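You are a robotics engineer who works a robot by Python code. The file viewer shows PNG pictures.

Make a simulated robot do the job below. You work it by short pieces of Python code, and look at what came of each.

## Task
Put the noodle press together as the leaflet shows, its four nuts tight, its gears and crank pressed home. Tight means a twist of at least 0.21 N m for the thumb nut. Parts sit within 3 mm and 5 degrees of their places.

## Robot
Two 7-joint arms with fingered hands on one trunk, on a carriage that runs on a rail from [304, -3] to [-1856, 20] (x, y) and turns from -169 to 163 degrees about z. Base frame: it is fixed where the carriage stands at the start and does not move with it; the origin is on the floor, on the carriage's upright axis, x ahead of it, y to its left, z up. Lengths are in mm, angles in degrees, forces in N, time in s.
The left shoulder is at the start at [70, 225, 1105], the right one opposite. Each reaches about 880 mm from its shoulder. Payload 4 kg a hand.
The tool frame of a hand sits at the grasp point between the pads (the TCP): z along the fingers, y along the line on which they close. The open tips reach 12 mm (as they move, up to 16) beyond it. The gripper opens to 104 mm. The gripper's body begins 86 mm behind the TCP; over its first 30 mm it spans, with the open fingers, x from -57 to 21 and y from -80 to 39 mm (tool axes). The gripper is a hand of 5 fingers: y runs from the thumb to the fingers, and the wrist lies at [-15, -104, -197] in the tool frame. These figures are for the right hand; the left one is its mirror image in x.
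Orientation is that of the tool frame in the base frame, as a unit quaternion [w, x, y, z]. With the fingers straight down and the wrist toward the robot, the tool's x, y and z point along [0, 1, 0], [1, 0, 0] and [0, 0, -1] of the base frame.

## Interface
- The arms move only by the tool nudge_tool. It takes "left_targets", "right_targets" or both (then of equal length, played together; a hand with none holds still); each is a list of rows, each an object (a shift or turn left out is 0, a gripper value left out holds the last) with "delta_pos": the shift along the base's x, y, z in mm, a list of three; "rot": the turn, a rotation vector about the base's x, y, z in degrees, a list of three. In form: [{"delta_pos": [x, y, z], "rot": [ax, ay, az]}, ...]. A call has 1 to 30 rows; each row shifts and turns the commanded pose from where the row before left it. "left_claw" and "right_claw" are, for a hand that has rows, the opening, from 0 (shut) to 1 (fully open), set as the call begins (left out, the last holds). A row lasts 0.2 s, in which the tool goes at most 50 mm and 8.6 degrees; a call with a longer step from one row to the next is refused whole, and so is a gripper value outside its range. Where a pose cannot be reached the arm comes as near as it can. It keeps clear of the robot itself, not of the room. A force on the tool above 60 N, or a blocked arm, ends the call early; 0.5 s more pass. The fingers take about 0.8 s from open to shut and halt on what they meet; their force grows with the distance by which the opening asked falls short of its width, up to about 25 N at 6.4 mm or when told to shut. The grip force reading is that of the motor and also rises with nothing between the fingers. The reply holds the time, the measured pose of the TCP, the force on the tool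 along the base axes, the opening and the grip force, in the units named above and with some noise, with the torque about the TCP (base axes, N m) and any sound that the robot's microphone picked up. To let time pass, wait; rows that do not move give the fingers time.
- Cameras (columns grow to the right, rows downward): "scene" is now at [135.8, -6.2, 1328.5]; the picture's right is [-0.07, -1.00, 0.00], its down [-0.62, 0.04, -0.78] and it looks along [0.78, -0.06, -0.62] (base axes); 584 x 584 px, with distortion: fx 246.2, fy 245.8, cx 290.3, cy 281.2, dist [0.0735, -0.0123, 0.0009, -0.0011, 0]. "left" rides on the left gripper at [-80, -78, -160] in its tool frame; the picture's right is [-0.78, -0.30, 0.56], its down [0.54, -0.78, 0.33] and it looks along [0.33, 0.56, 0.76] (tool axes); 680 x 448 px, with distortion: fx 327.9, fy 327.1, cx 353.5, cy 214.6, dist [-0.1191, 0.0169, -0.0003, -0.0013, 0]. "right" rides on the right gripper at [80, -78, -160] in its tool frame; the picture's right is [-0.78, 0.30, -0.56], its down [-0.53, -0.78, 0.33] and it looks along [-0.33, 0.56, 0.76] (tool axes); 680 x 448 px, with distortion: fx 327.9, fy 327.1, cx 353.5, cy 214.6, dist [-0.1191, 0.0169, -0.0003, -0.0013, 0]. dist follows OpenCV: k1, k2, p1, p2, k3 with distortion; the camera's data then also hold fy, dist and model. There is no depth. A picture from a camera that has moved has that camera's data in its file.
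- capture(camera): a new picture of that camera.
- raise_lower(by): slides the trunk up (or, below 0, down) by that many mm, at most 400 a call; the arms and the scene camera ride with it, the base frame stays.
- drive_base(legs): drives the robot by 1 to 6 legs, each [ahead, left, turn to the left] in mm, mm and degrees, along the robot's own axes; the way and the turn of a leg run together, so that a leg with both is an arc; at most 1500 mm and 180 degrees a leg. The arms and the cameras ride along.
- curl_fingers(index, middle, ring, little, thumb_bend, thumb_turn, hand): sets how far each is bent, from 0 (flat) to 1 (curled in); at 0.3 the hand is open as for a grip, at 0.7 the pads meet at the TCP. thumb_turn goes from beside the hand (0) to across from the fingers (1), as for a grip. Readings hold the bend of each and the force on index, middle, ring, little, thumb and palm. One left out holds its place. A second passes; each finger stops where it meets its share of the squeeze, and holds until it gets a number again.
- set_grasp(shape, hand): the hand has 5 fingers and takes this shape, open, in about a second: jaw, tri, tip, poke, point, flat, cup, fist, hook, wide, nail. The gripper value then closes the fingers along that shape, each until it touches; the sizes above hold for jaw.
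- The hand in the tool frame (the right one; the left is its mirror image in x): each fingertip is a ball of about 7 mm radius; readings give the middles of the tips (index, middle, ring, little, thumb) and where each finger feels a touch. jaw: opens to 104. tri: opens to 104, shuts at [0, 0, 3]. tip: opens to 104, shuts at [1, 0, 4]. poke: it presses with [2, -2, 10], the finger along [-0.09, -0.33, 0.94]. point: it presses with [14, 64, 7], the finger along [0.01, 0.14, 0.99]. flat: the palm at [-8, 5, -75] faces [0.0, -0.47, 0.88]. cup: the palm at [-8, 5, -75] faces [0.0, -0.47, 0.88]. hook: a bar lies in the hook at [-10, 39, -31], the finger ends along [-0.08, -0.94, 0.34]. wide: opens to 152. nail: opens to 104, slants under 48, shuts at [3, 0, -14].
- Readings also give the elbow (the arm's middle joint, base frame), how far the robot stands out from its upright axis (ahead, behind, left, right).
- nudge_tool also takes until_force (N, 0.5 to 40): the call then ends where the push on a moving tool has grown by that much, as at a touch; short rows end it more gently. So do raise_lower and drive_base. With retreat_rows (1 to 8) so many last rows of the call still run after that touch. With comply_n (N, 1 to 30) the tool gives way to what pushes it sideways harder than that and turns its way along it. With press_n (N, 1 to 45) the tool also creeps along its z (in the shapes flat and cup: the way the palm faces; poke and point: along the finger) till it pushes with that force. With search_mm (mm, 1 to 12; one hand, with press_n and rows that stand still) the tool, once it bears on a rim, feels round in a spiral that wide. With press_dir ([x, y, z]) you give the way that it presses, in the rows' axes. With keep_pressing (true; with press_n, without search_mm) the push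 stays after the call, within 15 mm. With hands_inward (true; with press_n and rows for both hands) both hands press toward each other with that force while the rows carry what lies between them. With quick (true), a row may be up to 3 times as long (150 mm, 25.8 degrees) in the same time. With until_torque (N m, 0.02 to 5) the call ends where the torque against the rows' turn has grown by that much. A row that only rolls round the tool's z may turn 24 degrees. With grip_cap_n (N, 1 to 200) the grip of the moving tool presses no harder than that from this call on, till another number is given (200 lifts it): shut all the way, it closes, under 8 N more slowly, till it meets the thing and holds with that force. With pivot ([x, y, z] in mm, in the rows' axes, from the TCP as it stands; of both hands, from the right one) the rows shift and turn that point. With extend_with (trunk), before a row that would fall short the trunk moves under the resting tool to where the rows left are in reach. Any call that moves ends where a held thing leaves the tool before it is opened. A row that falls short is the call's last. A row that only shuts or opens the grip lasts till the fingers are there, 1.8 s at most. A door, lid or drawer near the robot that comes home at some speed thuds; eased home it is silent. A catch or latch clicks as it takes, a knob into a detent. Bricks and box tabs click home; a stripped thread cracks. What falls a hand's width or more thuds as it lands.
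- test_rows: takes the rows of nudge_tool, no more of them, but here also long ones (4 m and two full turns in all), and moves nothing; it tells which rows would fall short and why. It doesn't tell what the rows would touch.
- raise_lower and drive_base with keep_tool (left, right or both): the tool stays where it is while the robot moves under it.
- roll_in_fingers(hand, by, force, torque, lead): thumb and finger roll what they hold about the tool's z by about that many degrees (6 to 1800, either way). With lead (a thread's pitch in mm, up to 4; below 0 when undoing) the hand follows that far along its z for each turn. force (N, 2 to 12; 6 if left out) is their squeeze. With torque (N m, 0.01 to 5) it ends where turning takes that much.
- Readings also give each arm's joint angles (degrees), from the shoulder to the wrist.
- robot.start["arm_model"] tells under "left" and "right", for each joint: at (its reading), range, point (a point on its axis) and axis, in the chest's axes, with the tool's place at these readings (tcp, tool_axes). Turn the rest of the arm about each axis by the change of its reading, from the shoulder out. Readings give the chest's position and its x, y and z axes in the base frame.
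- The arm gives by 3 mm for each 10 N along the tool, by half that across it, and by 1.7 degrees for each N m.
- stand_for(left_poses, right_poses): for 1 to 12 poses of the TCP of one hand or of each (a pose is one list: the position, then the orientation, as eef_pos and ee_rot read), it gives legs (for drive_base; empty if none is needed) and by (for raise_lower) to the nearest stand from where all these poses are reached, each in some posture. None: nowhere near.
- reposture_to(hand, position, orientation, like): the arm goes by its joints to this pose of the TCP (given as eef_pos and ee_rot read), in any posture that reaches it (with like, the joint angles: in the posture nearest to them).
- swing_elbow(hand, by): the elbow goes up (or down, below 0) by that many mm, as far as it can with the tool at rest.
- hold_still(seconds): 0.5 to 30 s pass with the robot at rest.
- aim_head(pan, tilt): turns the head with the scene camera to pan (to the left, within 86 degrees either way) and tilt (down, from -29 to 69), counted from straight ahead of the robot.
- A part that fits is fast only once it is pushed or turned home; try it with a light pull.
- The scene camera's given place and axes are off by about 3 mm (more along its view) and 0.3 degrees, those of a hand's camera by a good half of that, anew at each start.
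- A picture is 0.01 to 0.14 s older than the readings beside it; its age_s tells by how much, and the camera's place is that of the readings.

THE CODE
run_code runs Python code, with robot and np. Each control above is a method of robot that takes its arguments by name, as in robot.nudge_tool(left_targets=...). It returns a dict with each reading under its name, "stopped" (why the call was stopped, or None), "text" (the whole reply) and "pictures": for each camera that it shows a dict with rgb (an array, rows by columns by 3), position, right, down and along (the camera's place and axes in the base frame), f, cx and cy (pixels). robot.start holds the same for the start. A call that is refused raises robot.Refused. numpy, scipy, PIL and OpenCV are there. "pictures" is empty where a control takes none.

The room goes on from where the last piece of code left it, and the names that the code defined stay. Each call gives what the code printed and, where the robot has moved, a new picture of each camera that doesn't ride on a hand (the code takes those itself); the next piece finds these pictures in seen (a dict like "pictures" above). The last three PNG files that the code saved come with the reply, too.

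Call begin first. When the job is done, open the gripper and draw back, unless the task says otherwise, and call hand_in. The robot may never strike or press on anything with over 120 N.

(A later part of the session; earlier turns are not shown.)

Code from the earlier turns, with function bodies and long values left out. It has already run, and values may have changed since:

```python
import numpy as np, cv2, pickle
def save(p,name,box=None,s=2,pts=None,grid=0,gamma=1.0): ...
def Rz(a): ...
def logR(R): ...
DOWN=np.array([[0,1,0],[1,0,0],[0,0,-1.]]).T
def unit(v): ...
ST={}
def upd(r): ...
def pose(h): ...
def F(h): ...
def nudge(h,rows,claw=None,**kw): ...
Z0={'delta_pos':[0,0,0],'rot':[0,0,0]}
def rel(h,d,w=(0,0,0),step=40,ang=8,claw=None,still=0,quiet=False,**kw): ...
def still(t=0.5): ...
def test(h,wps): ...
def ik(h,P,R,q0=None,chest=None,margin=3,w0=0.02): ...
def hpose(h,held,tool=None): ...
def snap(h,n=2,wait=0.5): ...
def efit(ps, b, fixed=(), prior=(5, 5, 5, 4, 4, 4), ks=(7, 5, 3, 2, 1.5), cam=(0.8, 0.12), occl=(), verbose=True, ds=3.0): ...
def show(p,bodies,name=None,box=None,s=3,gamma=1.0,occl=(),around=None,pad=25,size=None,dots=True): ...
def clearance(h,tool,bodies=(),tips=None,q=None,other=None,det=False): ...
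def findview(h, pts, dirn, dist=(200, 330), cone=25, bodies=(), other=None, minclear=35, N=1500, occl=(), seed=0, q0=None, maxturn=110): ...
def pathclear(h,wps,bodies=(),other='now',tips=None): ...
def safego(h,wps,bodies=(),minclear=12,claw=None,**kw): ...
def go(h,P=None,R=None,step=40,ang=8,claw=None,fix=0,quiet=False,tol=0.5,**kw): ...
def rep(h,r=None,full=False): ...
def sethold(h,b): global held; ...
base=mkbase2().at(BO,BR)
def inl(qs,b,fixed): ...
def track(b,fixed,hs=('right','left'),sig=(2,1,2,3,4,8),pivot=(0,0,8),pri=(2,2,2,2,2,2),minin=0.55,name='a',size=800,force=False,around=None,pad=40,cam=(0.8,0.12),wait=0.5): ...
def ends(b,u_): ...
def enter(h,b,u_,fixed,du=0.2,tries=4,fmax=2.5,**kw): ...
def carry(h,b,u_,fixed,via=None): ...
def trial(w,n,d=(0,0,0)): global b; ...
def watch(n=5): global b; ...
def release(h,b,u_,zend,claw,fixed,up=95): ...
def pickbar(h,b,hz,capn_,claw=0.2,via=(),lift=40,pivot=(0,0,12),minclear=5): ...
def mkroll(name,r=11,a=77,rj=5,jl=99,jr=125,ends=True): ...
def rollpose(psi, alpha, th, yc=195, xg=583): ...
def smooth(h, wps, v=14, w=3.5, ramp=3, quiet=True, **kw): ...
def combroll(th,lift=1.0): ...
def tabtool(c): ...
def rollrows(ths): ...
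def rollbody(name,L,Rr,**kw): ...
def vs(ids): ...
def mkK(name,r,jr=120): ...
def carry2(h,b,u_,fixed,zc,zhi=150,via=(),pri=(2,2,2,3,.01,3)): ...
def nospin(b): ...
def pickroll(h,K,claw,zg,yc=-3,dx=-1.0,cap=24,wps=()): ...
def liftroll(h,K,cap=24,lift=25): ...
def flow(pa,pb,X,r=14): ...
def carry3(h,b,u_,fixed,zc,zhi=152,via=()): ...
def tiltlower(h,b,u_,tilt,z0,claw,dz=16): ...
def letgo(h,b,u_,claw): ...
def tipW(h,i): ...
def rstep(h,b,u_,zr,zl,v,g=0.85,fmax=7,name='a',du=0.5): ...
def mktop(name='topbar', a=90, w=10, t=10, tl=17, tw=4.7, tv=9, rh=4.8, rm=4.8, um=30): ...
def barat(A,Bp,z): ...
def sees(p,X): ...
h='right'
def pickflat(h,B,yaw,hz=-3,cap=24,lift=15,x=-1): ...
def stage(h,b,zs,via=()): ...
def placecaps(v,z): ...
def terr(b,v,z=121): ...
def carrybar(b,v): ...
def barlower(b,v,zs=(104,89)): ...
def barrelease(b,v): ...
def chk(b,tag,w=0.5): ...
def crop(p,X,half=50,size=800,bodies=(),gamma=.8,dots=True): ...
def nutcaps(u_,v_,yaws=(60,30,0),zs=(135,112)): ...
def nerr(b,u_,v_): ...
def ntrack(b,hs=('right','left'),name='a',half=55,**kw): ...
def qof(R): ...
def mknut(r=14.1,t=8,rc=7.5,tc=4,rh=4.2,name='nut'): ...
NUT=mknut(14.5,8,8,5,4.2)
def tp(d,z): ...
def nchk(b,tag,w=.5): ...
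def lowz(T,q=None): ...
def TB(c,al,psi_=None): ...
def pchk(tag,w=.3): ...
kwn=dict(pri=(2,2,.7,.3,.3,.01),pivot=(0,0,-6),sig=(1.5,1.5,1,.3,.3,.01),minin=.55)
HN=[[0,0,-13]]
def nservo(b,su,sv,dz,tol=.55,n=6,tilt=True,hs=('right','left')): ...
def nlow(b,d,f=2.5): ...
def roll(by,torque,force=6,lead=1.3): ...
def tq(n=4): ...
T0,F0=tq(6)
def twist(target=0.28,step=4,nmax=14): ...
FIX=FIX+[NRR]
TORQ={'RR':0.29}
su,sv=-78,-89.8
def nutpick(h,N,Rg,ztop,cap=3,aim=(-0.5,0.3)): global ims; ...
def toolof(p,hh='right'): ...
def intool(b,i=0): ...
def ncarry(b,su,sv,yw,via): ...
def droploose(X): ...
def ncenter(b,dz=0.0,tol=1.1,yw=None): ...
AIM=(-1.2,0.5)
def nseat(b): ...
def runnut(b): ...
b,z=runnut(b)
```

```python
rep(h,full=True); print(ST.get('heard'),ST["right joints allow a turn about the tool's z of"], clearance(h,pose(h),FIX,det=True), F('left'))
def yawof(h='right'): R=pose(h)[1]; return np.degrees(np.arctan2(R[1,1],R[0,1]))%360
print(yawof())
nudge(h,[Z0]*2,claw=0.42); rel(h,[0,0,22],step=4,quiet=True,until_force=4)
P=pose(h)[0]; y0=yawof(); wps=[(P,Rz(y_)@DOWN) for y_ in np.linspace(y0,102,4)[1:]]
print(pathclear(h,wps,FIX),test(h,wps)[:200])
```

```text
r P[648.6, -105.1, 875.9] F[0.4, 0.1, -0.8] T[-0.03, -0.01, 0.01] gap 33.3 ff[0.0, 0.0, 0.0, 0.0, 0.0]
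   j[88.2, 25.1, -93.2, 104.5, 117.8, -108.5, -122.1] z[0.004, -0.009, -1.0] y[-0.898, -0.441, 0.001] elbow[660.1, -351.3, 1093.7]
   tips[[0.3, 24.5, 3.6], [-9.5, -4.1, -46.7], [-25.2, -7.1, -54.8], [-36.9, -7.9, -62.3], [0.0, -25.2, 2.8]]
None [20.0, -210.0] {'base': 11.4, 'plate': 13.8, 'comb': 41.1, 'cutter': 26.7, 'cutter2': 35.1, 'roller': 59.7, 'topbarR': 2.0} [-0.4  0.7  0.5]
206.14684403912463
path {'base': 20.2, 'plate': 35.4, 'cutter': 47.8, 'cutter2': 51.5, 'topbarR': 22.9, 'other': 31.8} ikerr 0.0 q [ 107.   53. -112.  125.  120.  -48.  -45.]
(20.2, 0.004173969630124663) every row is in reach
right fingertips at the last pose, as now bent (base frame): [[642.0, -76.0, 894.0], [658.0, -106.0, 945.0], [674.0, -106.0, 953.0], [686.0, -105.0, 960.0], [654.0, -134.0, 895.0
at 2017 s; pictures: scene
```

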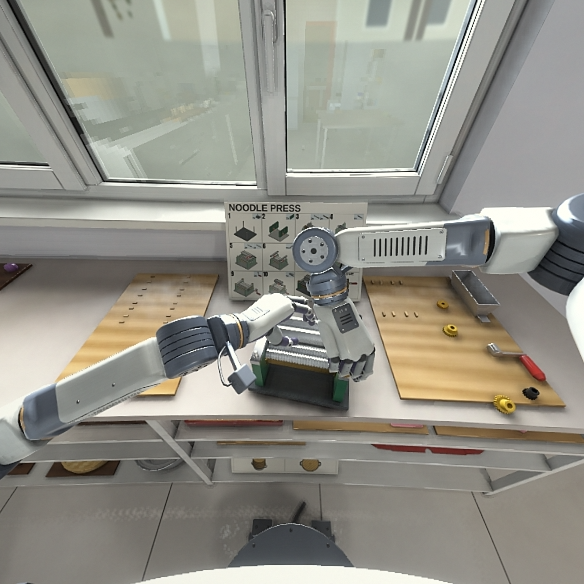

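```python
safego(h,wps,FIX)
def tighten(yw,target=0.27):
    global T0,F0
    r=robot.set_grasp(shape='tri',hand=h); upd(r); r=nudge(h,[Z0]*3,claw=0.38)
    bn=NUT.at(base.W([su,sv,117.7]),np.eye(3))
    go(h,bn.O+[0,0,12],Rz(yw)@DOWN,step=3,ang=4,quiet=True); ncenter(bn,dz=0.8)
    T0,F0=tq(6); print('zero',T0,F0)
    r=nudge(h,[Z0]*9,claw=0,grip_cap_n=20); rep(h,r); print(ST[h+'_touch'])
    lg=twist(target,4,10); T,Fm=tq(8); print('held torque',T-T0,Fm-F0); return (T-T0)[2]
t=tighten(105); p=snap(h,2); show(p,[],'a',box=(280,205,410,335),s=6,gamma=.8)
```

```text
path {'base': 20.2, 'plate': 35.4, 'cutter': 47.8, 'cutter2': 51.5, 'topbarR': 22.9, 'other': 31.8} ikerr 0.0 q [ 107.   53. -112.  125.  120.  -48.  -45.]
centre err (tool) [ 1.7 -1.2 14.3] 0.63
centre err (tool) [ 1.1  0.7 -0.1] 0.69
zero [-0.01  0.01  0.  ] [ 0.22  0.07 -0.23]
r P[648.5, -105.3, 876.4] F[-0.6, -2.7, 0.0] T[-0.03, 0.0, -0.04] gap 20.8 ff[9.0, 9.3, 0.0, 0.1, 19.0]
[[6.4, 11.5, 2.9], [-8.5, 13.2, 3.5], None, None, [-1.2, -14.1, 2.6]]
 4 deg Tz -0.037 F [-1.3 -3.8  0.7] ff [6.9, 8.8, 18.9] tips x [9.5, -9.3, -0.1] gap 19.4 None
 8 deg Tz 0.023 F [-2.2 -2.7  0.9] ff [7.7, 10.0, 18.1] tips x [8.7, -9.3, -0.6] gap 18.9 None
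12 deg Tz 0.150 F [-2.6 -0.7  0. ] ff [8.6, 10.7, 16.5] tips x [8.7, -9.5, 0.2] gap 19.0 None
16 deg Tz 0.193 F [-2.6 -0.7  0.2] ff [8.2, 11.3, 17.2] tips x [7.8, -9.5, 1.0] gap 19.3 None
20 deg Tz 0.220 F [-4.6 -0.6  0.5] ff [8.2, 11.6, 17.7] tips x [7.8, -9.5, 0.1] gap 19.0 None
24 deg Tz 0.267 F [-6.6 -1.   0.1] ff [8.8, 12.0, 18.8] tips x [7.8, -9.5, -1.2] gap 18.6 None
28 deg Tz 0.230 F [-4.8 -1.6  0.4] ff [7.1, 11.6, 18.0] tips x [8.9, -9.5, 0.2] gap 18.3 None
32 deg Tz 0.267 F [-5.4 -1.2  0.2] ff [7.3, 11.3, 18.2] tips x [8.9, -9.5, 0.2] gap 18.3 None
36 deg Tz 0.290 F [-5.5 -0.4  0.3] ff [7.6, 11.8, 18.5] tips x [8.9, -9.5, 1.0] gap 19.1 None
held torque [0.02 0.01 0.28] [-5.52 -0.03  0.08]
at 2052 s; pictures: scene, a.png
```

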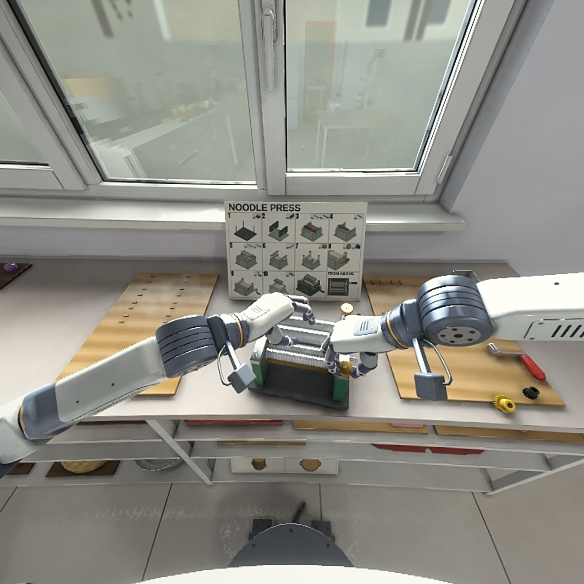

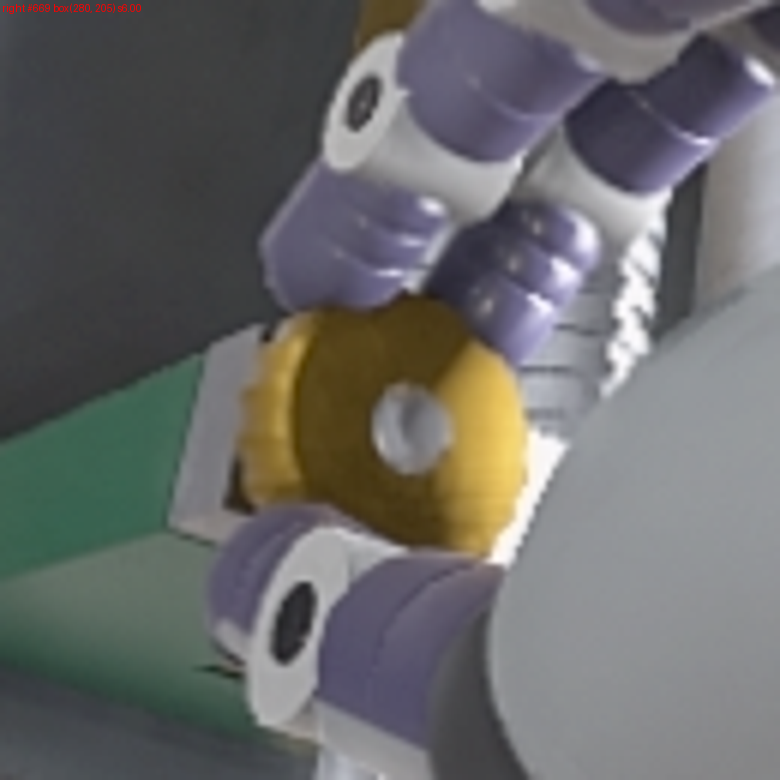

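```python
def nutdone(tag,t):
    global FIX
    r=nudge(h,[Z0]*4,claw=0.42); rel(h,[0,0,30],step=8,quiet=True); print(ST.get('heard'))
    n=NUT.at(base.W([su,sv,117.6]),np.eye(3)); n.name='nut'+tag; FIX=FIX+[n]; TORQ[tag]=t
nutdone('FR',t)
n3=np.array([925.3,-456.6,762.6])
safego(h,[(np.array([720,-250,905.]),Rz(45)@DOWN),(n3+[-30,30,110],Rz(0)@DOWN),(n3+[0,0,55],Rz(-10)@DOWN)],FIX)
N=track(NUT.at(n3,np.eye(3)),[],hs=(h,),name=None,**kwn); print(N.O,N.score); save(N.qs[0],'a',s=2); rep(h,full=True)
su,sv=78,89.8; oth=nutcaps(su,sv,yaws=(65,40,15))
pts=base.W([[su,sv,140],[su,sv,100],[su-25,sv+10,104],[su+10,sv,104]]); cand=[]
for dn in ([-0.35,0.75,0.5],[-0.2,0.85,0.4]):
    for seed in (0,1):
        T=findview('left',pts,unit(np.array(dn)),(230,320),12,FIX,None,30,N=700,maxturn=130,seed=seed)
        if T is not None: print('    ->',len(cand),clearance('left',T,FIX,other=oth,det=True)); cand.append(T)
```

```text
None
path {'base': 19.2, 'plate': 43.6, 'cutter': 56.4, 'cutter2': 58.7, 'topbarR': 31.2, 'nutFR': 18.6, 'other': 45.5, 'rightparts': 41.2, 'hopper': 35.9} ikerr 0.0 q [ 104.   59. -129.   79.   77.  -35.   42.]
[ 925.41 -457.4   762.47] 0.7126436781609196
r P[921.5, -454.6, 813.5] F[0.4, -0.2, 0.2] T[-0.03, -0.02, 0.04] gap 44.6 ff[0.0, 0.1, 0.0, 0.0, 0.0]
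   j[99.5, 60.4, -121.2, 79.3, 73.7, -37.4, 42.0] z[-0.005, -0.004, -1.0] y[0.985, -0.171, -0.004] elbow[523.2, -514.4, 1127.1]
   tips[[9.1, 29.7, 3.6], [-9.1, 29.3, 4.0], [-24.8, -7.3, -55.9], [-35.9, -7.7, -61.7], [0.5, -29.6, 3.3]]
view [847. 163. 833.] rot [-46.  -6. -12.] cam [751. 236. 983.] q [ 27.  49. -32. 100.  84. -39.  19.] {}
    -> 0 {}
view [834. 168. 832.] rot [-34.  -3. -20.] cam [743. 219. 994.] q [ 35.  52. -39. 102.  80. -46.  18.] {}
    -> 1 {'other': 59.5}
view [859. 154. 815.] rot [-56.   2. -17.] cam [790. 260. 959.] q [ 26.  34. -19.  85.  94. -57.   2.] {'room': 50.9, 'leaflet': 52.6}
    -> 2 {'room': 50.9, 'leaflet': 52.6}
view [848. 160. 814.] rot [-44.   2. -27.] cam [778. 246. 971.] q [ 31.  39. -26.  87.  91. -60.  -3.] {'room': 57.3}
    -> 3 {'room': 57.3}
at 2060 s; pictures: scene, a.png
```

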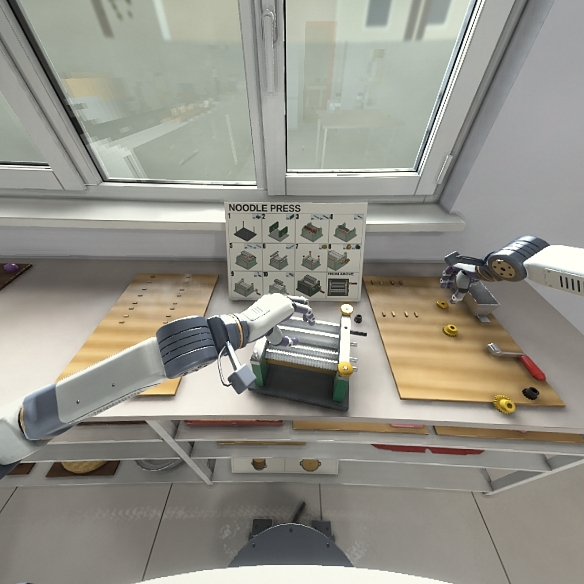

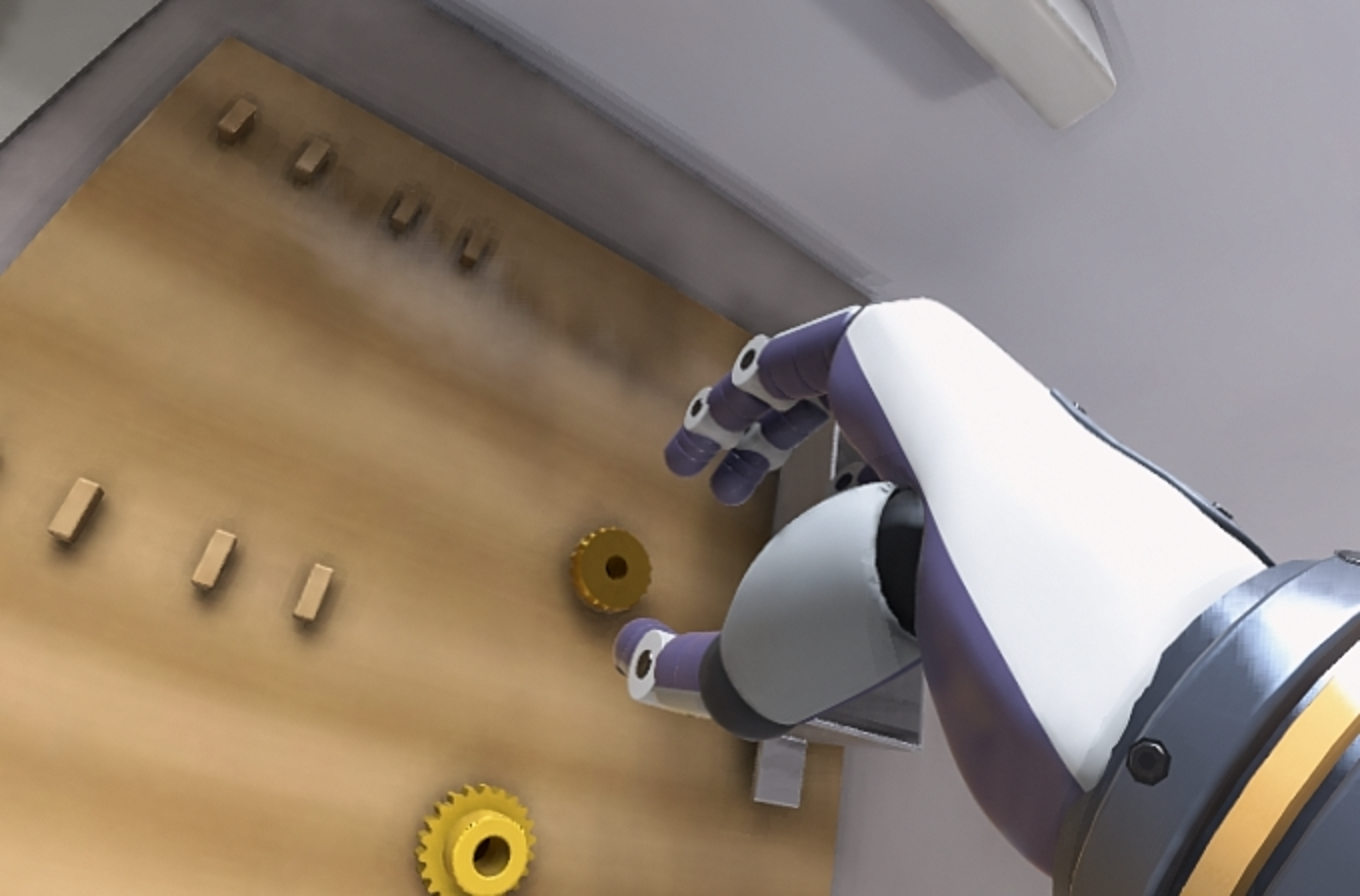

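```python
VL4=cand[0]; P,R=pose('left'); safego('left',[(P+[20,60,40],R),(VL4[0]+[-20,0,100],VL4[1]),VL4],FIX,minclear=20)
droploose(n3)
for yw in (-10,10,25,40):
    q,e=ik(h,N.O,Rz(yw)@DOWN,ST[h+'_joint angles']); print(yw,np.round(q),round(e,1),clearance(h,(N.O,Rz(yw)@DOWN),FIX,q=q,det=True))
```

```text
path {'base': 42.2, 'plate': 59.1, 'topbar': 48.7} ikerr 0.0 q [ 38.  56. -50. 100.  91. -28.  20.]
-10 [  93.   58. -122.   75.   71.  -31.   45.] 0.0 {'room': 8.0, 'rightparts': 25.5, 'hopper': 5.2}
10 [  85.   60. -109.   68.   99.  -30.   -4.] 0.0 {'room': 8.0, 'rightparts': 25.3, 'hopper': 11.9}
25 [ 76.  58. -94.  60. 113. -39. -35.] 0.0 {'room': 8.0, 'rightparts': 28.3, 'hopper': 14.2}
40 [ 72.  54. -85.  50. 121. -52. -59.] 0.0 {'room': 8.0, 'rightparts': 33.8, 'hopper': 15.2}
at 2064 s; pictures: scene
```

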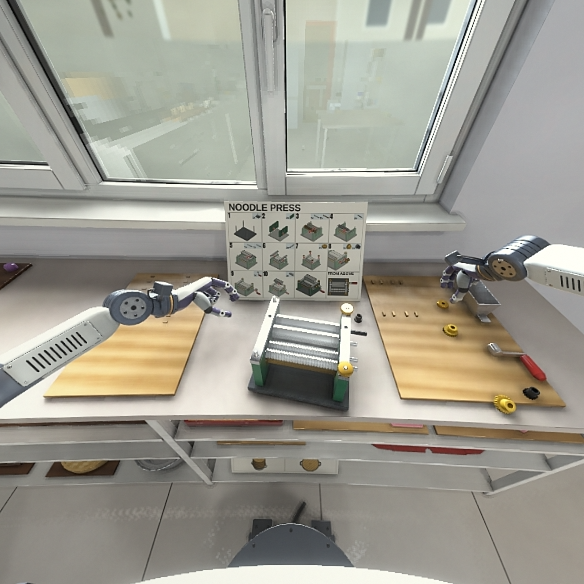

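```python
go(h,N.O+[0,0,55],Rz(25)@DOWN,ang=5,quiet=True)
b=nutpick(h,N,Rz(25)@DOWN,762.5,aim=(-1.0,0.5))
```

```text
off [-0.1  1.1  3.3] 0.72
r P[923.9, -456.6, 761.6] F[-0.4, 1.3, 0.6] T[0.0, 0.02, 0.01] gap 44.0 ff[0.6, 0.1, 0.0, 0.0, 0.6]
   STOP=stopped in row 8 (right hand) by asked force :: 
touch at 761.6 True [-0.4  1.3  0.6]
closed in tool [-2.2 -0.3  0.6] tilt [-2.7  1.2] 0.83 gap 18.9 ff [3.7, 2.1, 5.7] touch [[6.8, 12.8, 6.0], [-5.6, 12.1, 4.1], [1.8, -19.0, 4.9]]
up in tool [-2.2 -1.   0.6] tilt [-2.3  1.2] 0.85 gap 19.0 ff [2.5, 1.9, 4.1] touch [[8.3, 10.2, 5.2], [-6.1, 10.9, 4.0], [1.3, -17.1, 3.3]]
[[8.7, 15.7, 5.4], [-9.4, 16.0, 4.0], [0.3, -22.1, 2.8]] [-1.42 -0.37  2.18]
at 2079 s; pictures: scene, a.png
```

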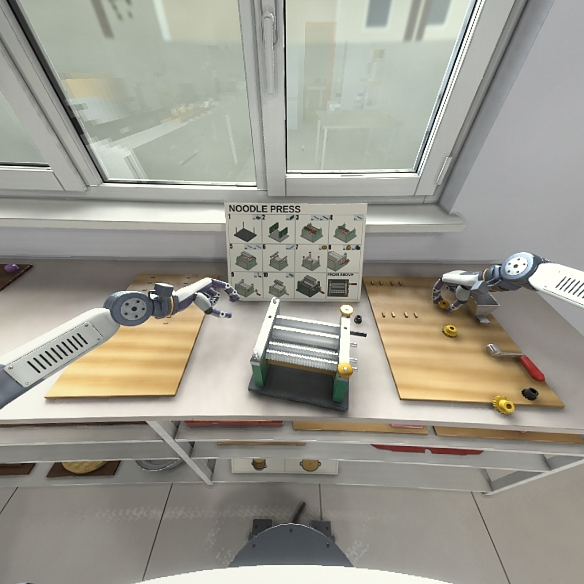

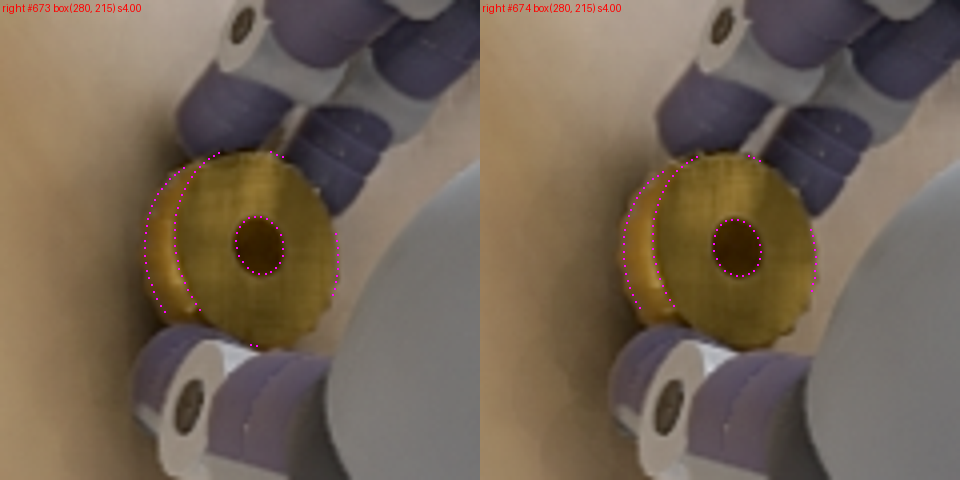

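```python
ims=[]; b=nchk(b,'wait',2); assert b.score>.6
b=ncarry(b,su,sv,40,[([905,-400,795],25),([880,-200,903],35),([878,10,903],40)])
```

```text
wait in tool [-2.2 -1.1  0.6] tilt [-2.1  1.4] 0.88 gap 19.0 ff [2.4, 1.9, 4.0] touch [[8.0, 10.5, 5.0], [-6.3, 11.5, 4.3], [0.8, -17.1, 3.3]]
path {'room': 25.8, 'rightparts': 29.9, 'hopper': 42.6, 'nutRR': 41.4, 'base': 15.0, 'topbarR': 49.9, 'plate': 37.6, 'topbar': 25.5, 'roller2': 46.6} ikerr 0.0 q [ 102.   20. -107.   97.   73.  -48.   47.]
r P[837.5, 43.6, 901.2] F[0.6, -0.1, -0.8] T[-0.04, -0.01, 0.02] gap 19.0 ff[2.4, 2.0, 0.1, 0.0, 3.9]
nut bottom - stud top [0.1 1.9 9.7] tilt [ 2.5 -0.7] inl 0.86 in tool [ 0.3 -0.2 -1.1] F [-0.5 -0.4 -0.5]
at 2094 s; pictures: scene, a.png
```

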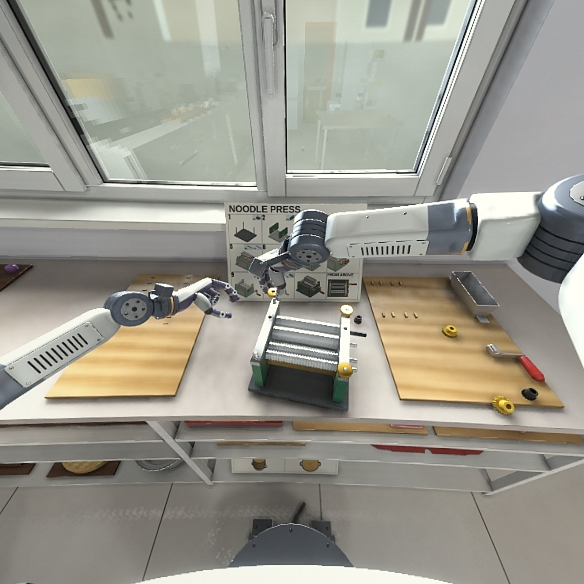

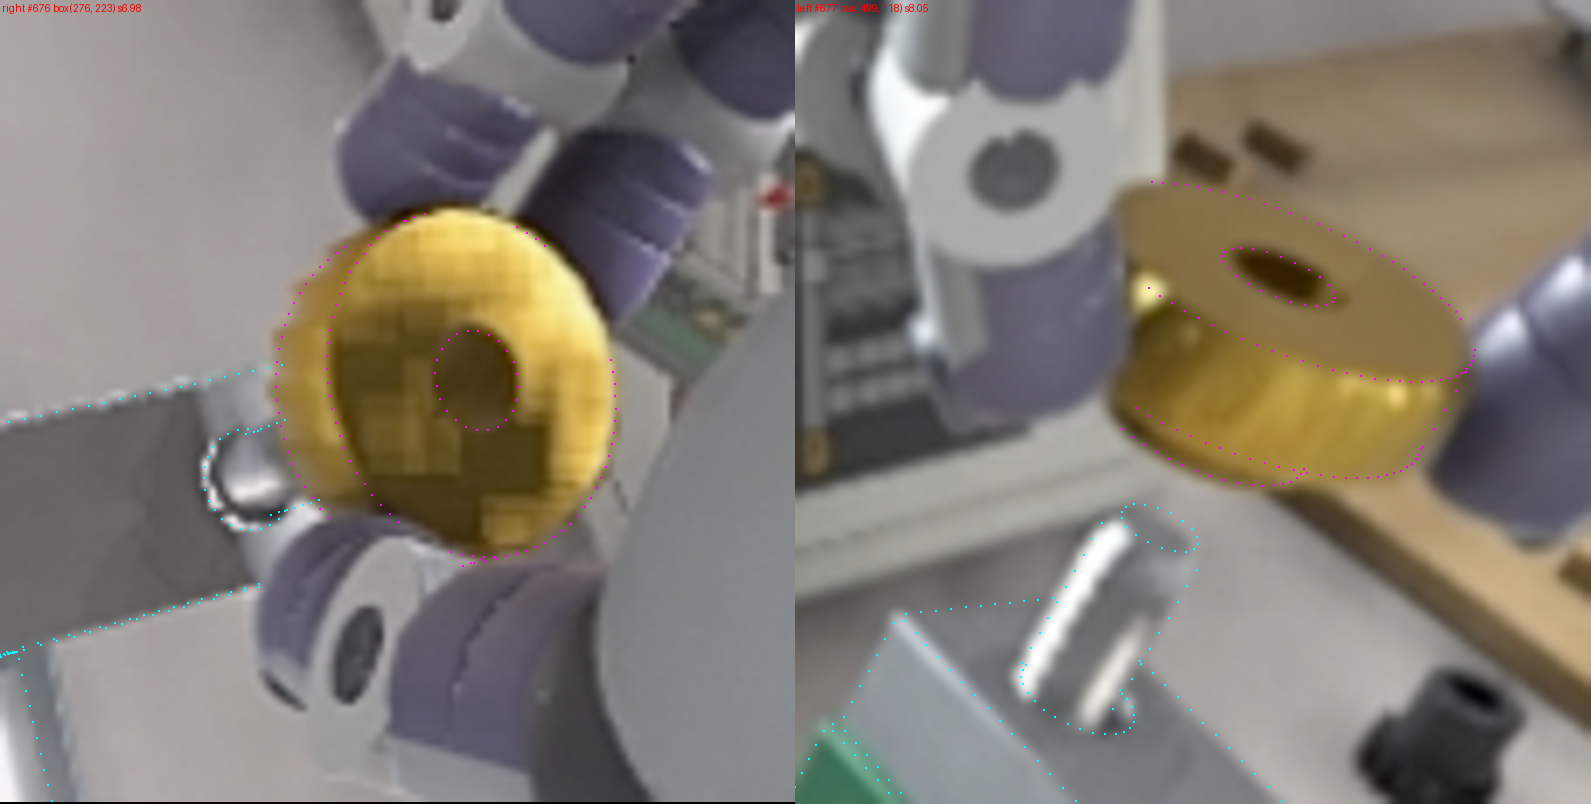

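```python
def nput(b):
    b=nservo(b,su,sv,2.5,tol=.6); print(b.ok)
    if not b.ok: return b
    for i in range(4):
        z=base.L(b.W(HN))[0][2]-121
        if z<-9.3: break
        b,r=nlow(b,min(6,z+10.5),3.3)
        if ST[h+'_mean force'][2]>1.0 or b.score<.6: break
    return b
b=nput(b)
```

```text
nut bottom - stud top [-1.9  1.8  3.9] tilt [ 1.6 -0. ] inl 0.88 in tool [-0.6 -2.4 -1. ] F [-0.2 -0.2 -0.7]
nut bottom - stud top [-0.6 -0.2  2.4] tilt [ 0.3 -0.6] inl 0.87 in tool [ 0.7 -1.1 -1.4] F [ 0.   0.5 -0.6]
nut bottom - stud top [0.1 0.2 2.5] tilt [ 0.3 -0.6] inl 0.86 in tool [-0.2 -2.  -0.6] F [ 0.4  0.4 -0.8]
True
r P[837.2, 42.5, 891.3] F[0.1, -0.9, 1.9] T[-0.03, -0.04, -0.01] gap 18.7 ff[2.6, 2.0, 0.1, 0.0, 4.4]
   STOP=stopped in row 8 (right hand) by asked force :: 
mean F [0.16, 0.17, 1.06]
nut bottom - stud top [ 0.8 -0.6  0.3] tilt [ 0.4 -1. ] inl 0.86 in tool [-0.6 -0.9 -1.6] F [0.6 0.8 0.8]
[[7.7, 9.2, 4.4], [-5.6, 11.2, 4.9], [1.2, -17.3, 2.5]] None
at 2100 s; pictures: scene, a.png
```

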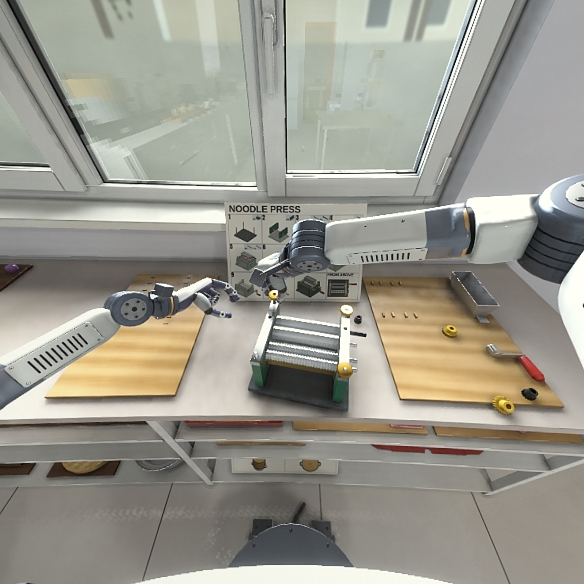

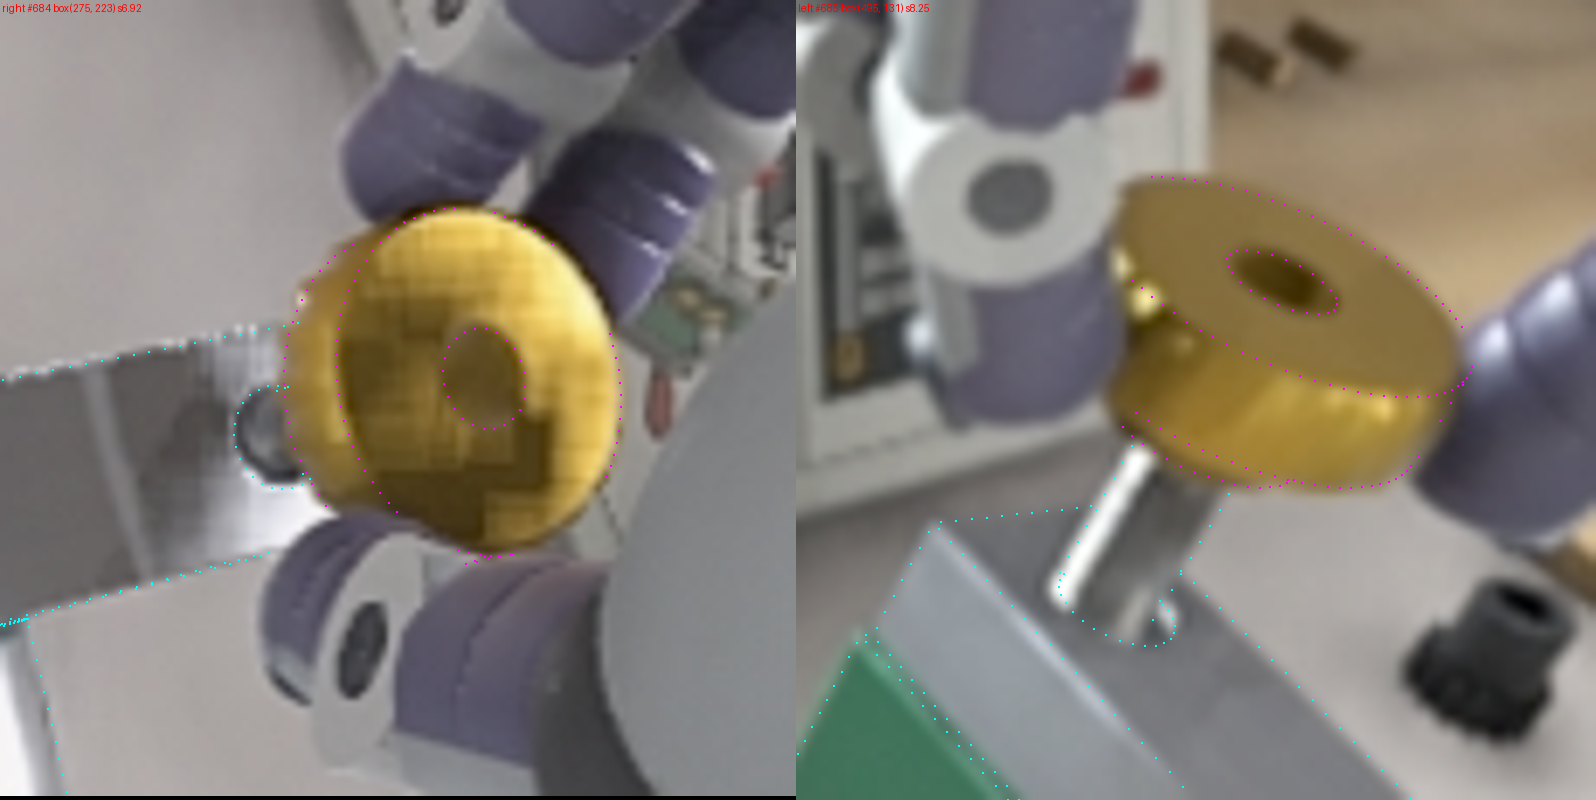

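```python
hd=sethold(h,b); rel(h,base.R@[-1.3,0.7,0.2],step=.5,quiet=True); b=ntrack(b.at(*hpose(h,hd))); e=nerr(b,su,sv); print(ST[h+'_mean force'])
if abs(e[0]+.3)<.7 and abs(e[1])<.7: b,r=nlow(b,4,3.3)
```

```text
nut bottom - stud top [-0.2  0.3 -0.2] tilt [-0.  -0.9] inl 0.84 in tool [ 0.6 -1.3 -1.2] F [ 0.1  0.  -0.5]
[0.04, 0.05, -0.42]
r P[837.5, 43.4, 888.7] F[1.3, 0.9, -0.1] T[0.04, -0.01, 0.02] gap 18.5 ff[3.2, 2.4, 0.1, 0.0, 3.4]
mean F [0.83, 1.18, -0.16]
nut bottom - stud top [-0.2 -0.2 -3.7] tilt [ 0.1 -1. ] inl 0.85 in tool [ 0.  -2.3 -0.4] F [0.2 0.5 0. ]
[[7.4, 11.1, 4.6], [-6.0, 10.9, 3.4], [0.9, -15.6, 2.3]] None
at 2104 s; pictures: scene, a.png
```

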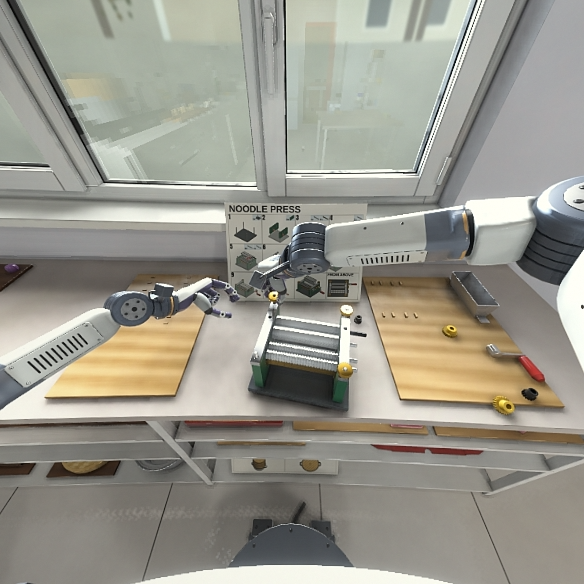

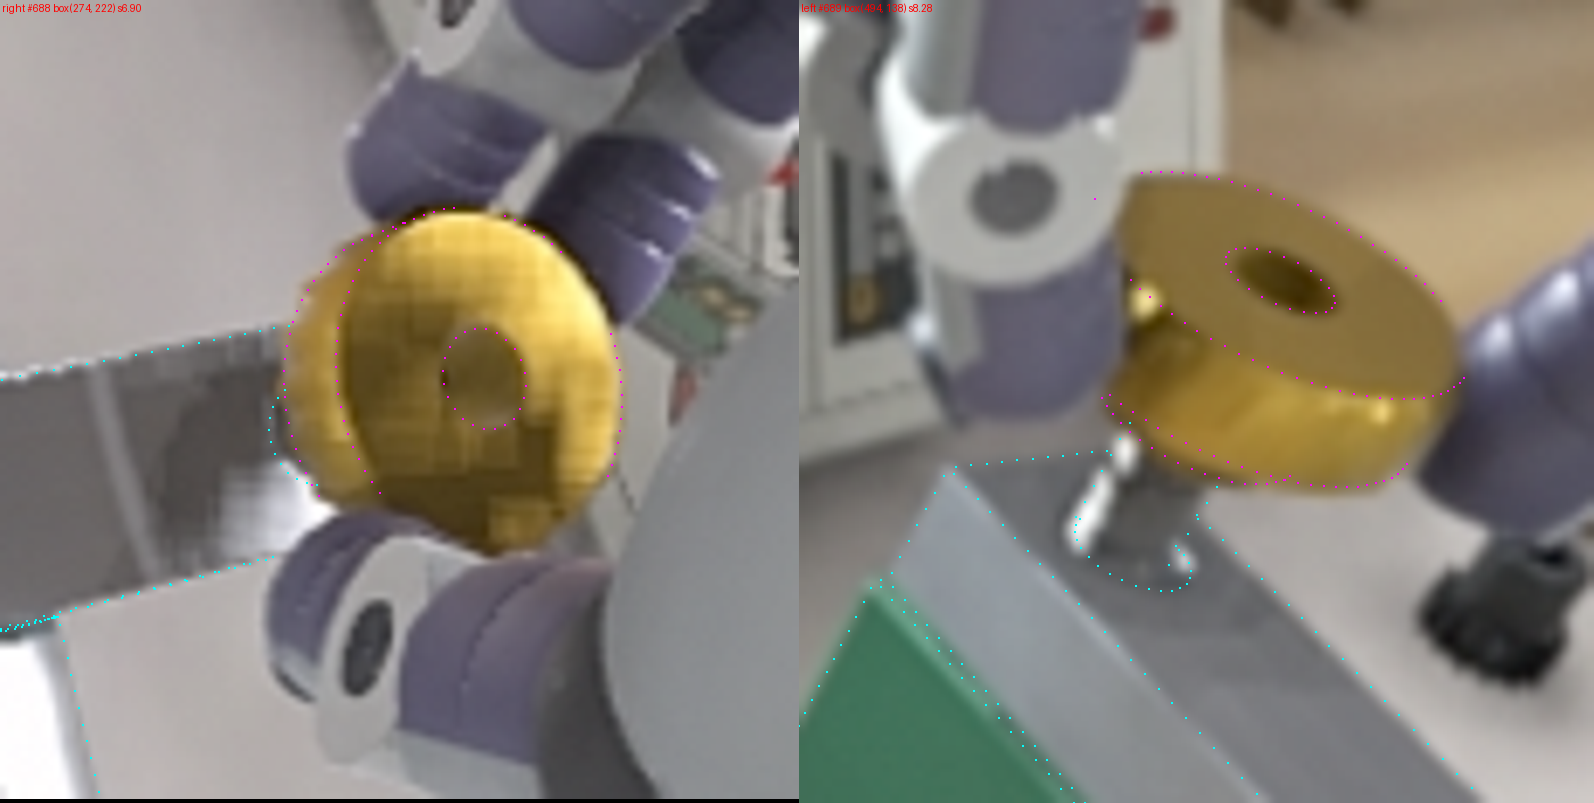

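```python
def nfinish(b):
    for i in range(4):
        z=base.L(b.W(HN))[0][2]-121
        if z<-9.3: break
        f=np.array(ST[h+'_mean force']); hd=sethold(h,b); d=np.clip(f*.4,-.8,.8); d[2]=0
        rel(h,d,step=1,quiet=True); b,r=nlow(b.at(*hpose(h,hd)),min(5,z+10.5),3.5)
        if ST[h+'_mean force'][2]>1.2 or b.score<.6: break
    return b,base.L(b.W(HN))[0][2]-121
def runnut(b):
    r=nudge(h,[Z0]*4,claw=0.42); b,z=nseat(b)
    rel(h,[0,0,12],step=4,quiet=True)
    r=robot.set_grasp(shape='tip',hand=h); upd(r); r=nudge(h,[Z0]*3,claw=0.36,grip_cap_n=200)
    for i in range(5):
        ncenter(NUT.at(base.W([su,sv,134+z]),np.eye(3)))
        r=roll(480,0.07,force=8,lead=1.5)
        b,z=nseat(b.at(base.W([su,sv,max(117.6,134+z-2)]),np.eye(3)))
        if ST.get('heard') or ('stopped' in r['text'].split('strokes')[-1] and z<-15.5): break
        nudge(h,[Z0]*2,claw=0.36)
    return b,z
b,z=nfinish(b); assert z<-8
b,z=runnut(b); print(yawof(),ST.get('heard'))
```

```text
r P[837.7, 43.3, 881.5] F[-1.6, 0.1, -0.5] T[-0.05, 0.01, -0.03] gap 18.6 ff[2.4, 1.8, 0.0, 0.0, 4.4]
mean F [-0.68, -0.06, -0.38]
nut bottom - stud top [ 0.5  1.  -9.8] tilt [ 0.3 -0.8] inl 0.78 in tool [ 0.4 -0.9 -1.4] F [-0.6  0.1 -0.3]
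[[7.7, 10.5, 5.3], [-5.7, 11.2, 3.7], [1.0, -16.8, 3.8]] None
coarse [ 0.6 -0.8 -3.6  0.  -1.5  0. ]
inliers 0.83, after search 0.82
nut bottom - stud top [ -0.1   0.7 -10.6] tilt [ 1.3 -1.3] inl 0.83 in tool [ 0.5 -1.4 -0.5] F [ 0.5 -0.1 -0.4]
centre err (tool) [ 1.8 -3.  10.9] 0.72
centre err (tool) [ 0.  -1.   1.8] 0.70
centre err (tool) [-0.7 -0.4  1.8] 0.71
centre err (tool) [ 1.2 -0.9 -0.5] 0.68
fingers rolled: 480.0|strokes: 12 | P [835.1  43.1 880.1] F [-0.1  0.7 -0.6] T [-0.05 -0.01  0.  ]
coarse [ 0.9 -0.3 -3.4 -0.4  2.5  0. ]
inliers 0.78, after search 0.79
nut bottom - stud top [ -0.1   0.2 -13.5] tilt [3.1 0.5] inl 0.79 in tool [-1.6  0.9  1. ] F [ 0.1  0.3 -0.1]
centre err (tool) [-0.7  0.6  1.4] 0.66
centre err (tool) [-0.5 -0.   0.9] 0.69
fingers rolled: 482.0|strokes: 12 | P [836.   43.2 877. ] F [-1.1  0.   0.1] T [ 0.01 -0.01 -0.01]
coarse [ 2.4 -1.  -2.5 -1.6 -0.8 -0. ]
inliers 0.78, after search 0.78
nut bottom - stud top [  0.4   0.1 -16. ] tilt [1.6 0.8] inl 0.78 in tool [-1.   0.3  0.4] F [ 0.3 -0.1  0.4]
centre err (tool) [ 0.3 -0.3  0.1] 0.73
fingers rolled: 198.0|strokes: 5|stopped: the twist at the wrist rose to the torque asked for | P [834.8  43.9 876.4] F [-0.3 -1.   0.2] T [-0.01 -0.01  0.01]
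coarse [ 2.1 -1.2 -2.9  0.6  4.5  0. ]
inliers 0.78, after search 0.80
nut bottom - stud top [  0.2   0.1 -16.7] tilt [3.9 0.8] inl 0.80 in tool [-2.8  0.9  0.6] F [ 0.1  0.6 -0.1]
39.94507772900599 None
at 2192 s; pictures: scene, a.png
```

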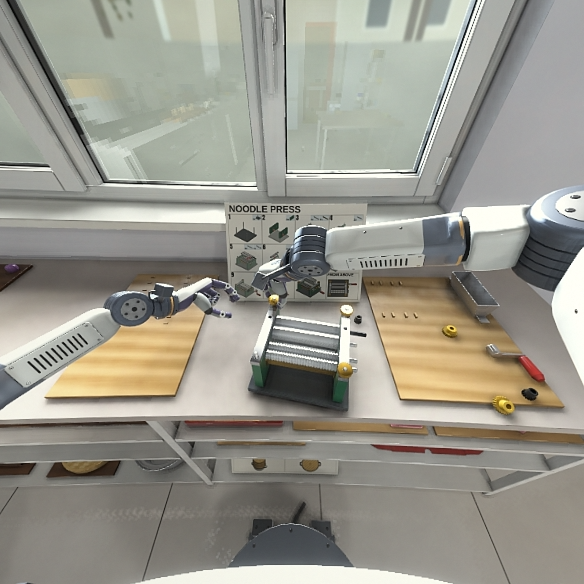

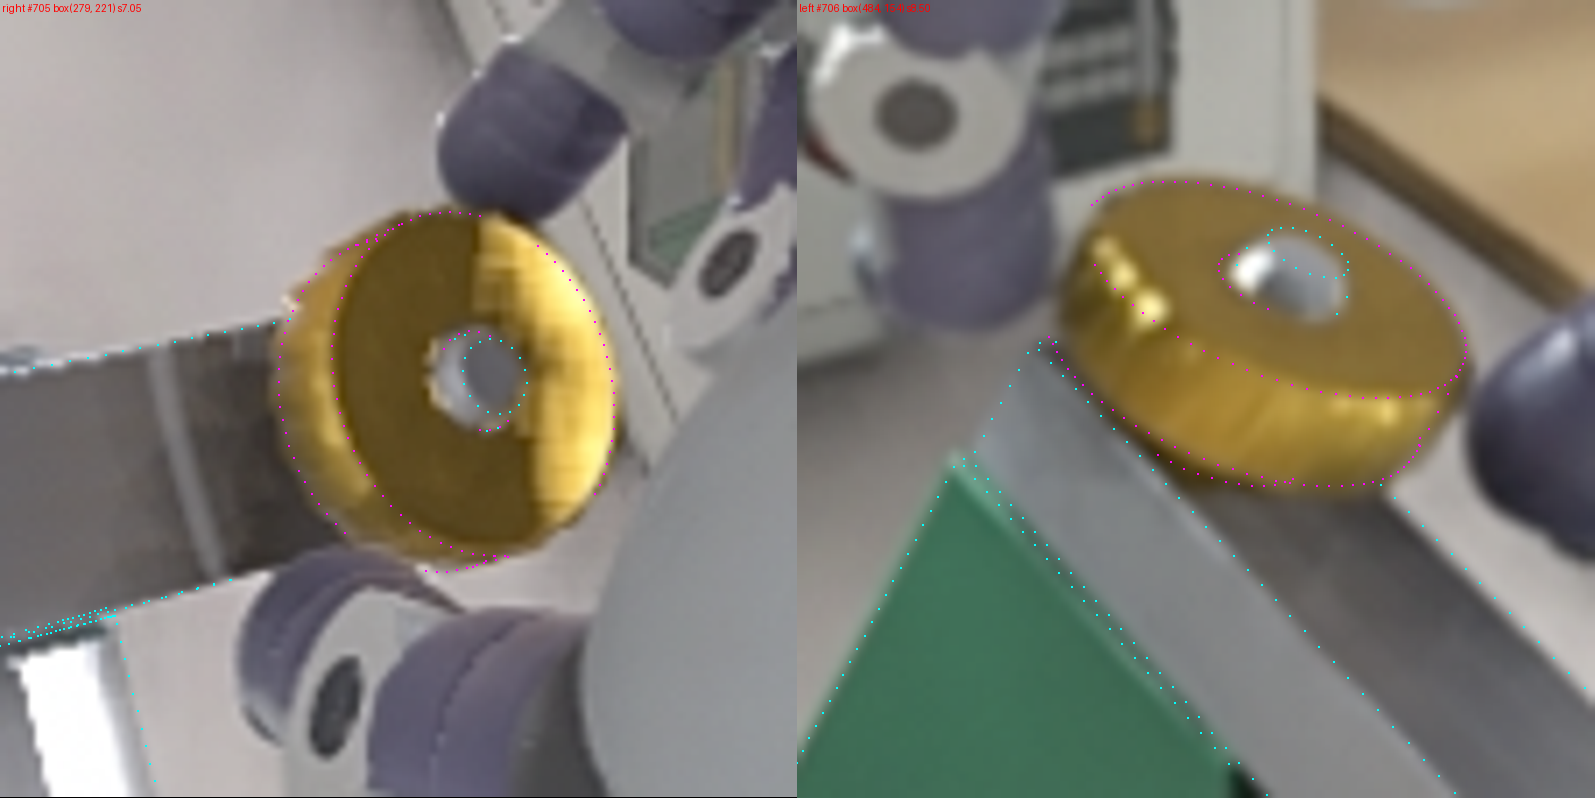

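```python
nudge(h,[Z0]*2,claw=0.42); rel(h,[0,0,16],step=4,quiet=True,until_force=4)
t=tighten(85); p=snap(h,2); show(p,[],'a',box=(280,205,410,335),s=5,gamma=.8)
```

```text
centre err (tool) [ 1.   0.5 10.1] 0.67
centre err (tool) [1.1 1.7 1. ] 0.63
centre err (tool) [-0.2 -0.1 -0.7] 0.60
zero [-0.02  0.   -0.01] [-0.08 -0.13  0.33]
r P[834.4, 42.5, 876.2] F[-0.4, -0.7, -0.2] T[0.0, -0.01, -0.04] gap 22.8 ff[6.1, 6.2, 0.1, 0.0, 13.0]
[[6.5, 11.6, 3.7], [-5.7, 14.1, 3.0], None, None, [-0.6, -13.9, 2.8]]
 4 deg Tz -0.018 F [-1.9 -2.6 -0.4] ff [7.7, 8.7, 17.5] tips x [8.8, -7.9, 1.4] gap 20.7 None
 8 deg Tz 0.022 F [-2.5 -0.8 -0.3] ff [7.2, 8.7, 17.0] tips x [8.4, -9.2, 0.2] gap 20.0 None
12 deg Tz 0.075 F [-4.3 -3.4 -0.5] ff [6.3, 7.7, 16.5] tips x [8.8, -8.8, 0.2] gap 20.2 None
16 deg Tz 0.138 F [-3.6 -1.7 -0.4] ff [6.0, 9.0, 16.4] tips x [8.8, -8.8, -1.1] gap 19.9 None
20 deg Tz 0.198 F [-3.7  0.8  0. ] ff [6.3, 10.3, 15.6] tips x [9.5, -8.7, 0.7] gap 20.1 None
24 deg Tz 0.205 F [-4.7  0.5 -0.2] ff [6.1, 10.1, 15.8] tips x [8.0, -8.7, 0.7] gap 19.8 None
28 deg Tz 0.215 F [-2.6  2.5 -0.4] ff [6.4, 11.4, 15.1] tips x [8.0, -7.9, 0.7] gap 19.8 None
32 deg Tz 0.225 F [-5.1  1.1 -0.2] ff [6.3, 10.6, 16.5] tips x [8.0, -8.8, 0.7] gap 19.8 None
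36 deg Tz 0.255 F [-3.8  2.6 -0.2] ff [5.6, 11.4, 16.0] tips x [9.5, -10.2, -0.2] gap 19.9 None
40 deg Tz 0.255 F [-4.6  0.8 -0.4] ff [5.4, 10.9, 17.1] tips x [9.5, -10.2, -0.6] gap 19.8 None
held torque [0.04 0.03 0.21] [-4.94  1.47 -0.42]
at 2230 s; pictures: scene, a.png
```

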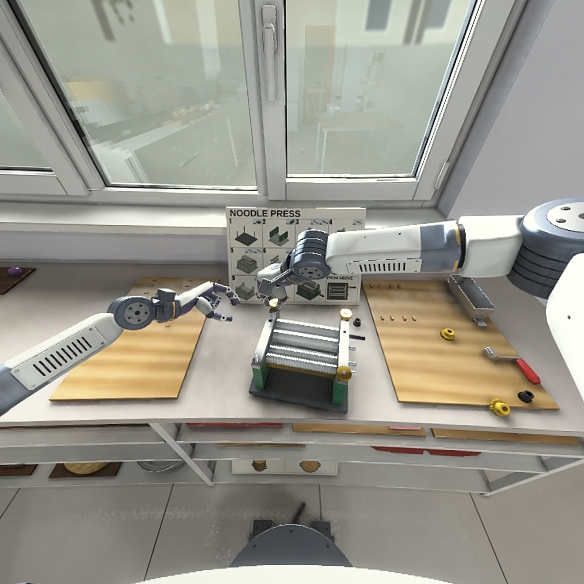

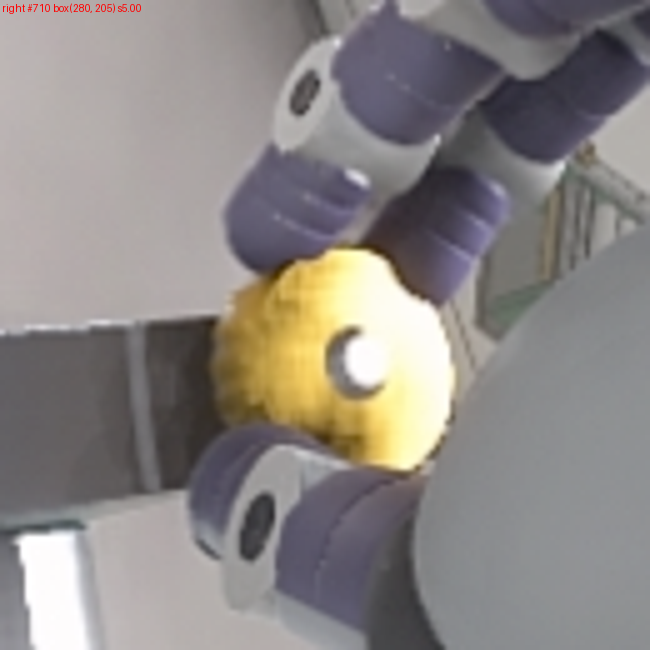

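```python
pl=snap('left',2); a=crop(pl,base.W([su,sv,112]),45,650)
r=nudge(h,[Z0]*4,claw=0.42); b,z=nseat(NUT.at(base.W([su,sv,117.6]),np.eye(3))); a.save('b.png'); print(pose(h)[0],ST.get('heard'))
```

```text
coarse [ 1.1  0.4 -2.  -1.7  1.8 -0. ]
inliers 0.76, after search 0.76
nut bottom - stud top [ -0.1   0.3 -16.4] tilt [2.2 1.3] inl 0.76 in tool [-4.9  1.   0.6] F [-0.2  0.  -0.8]
[832.5  45.6 876.8] None
at 2234 s; pictures: scene, a.png, b.png
```

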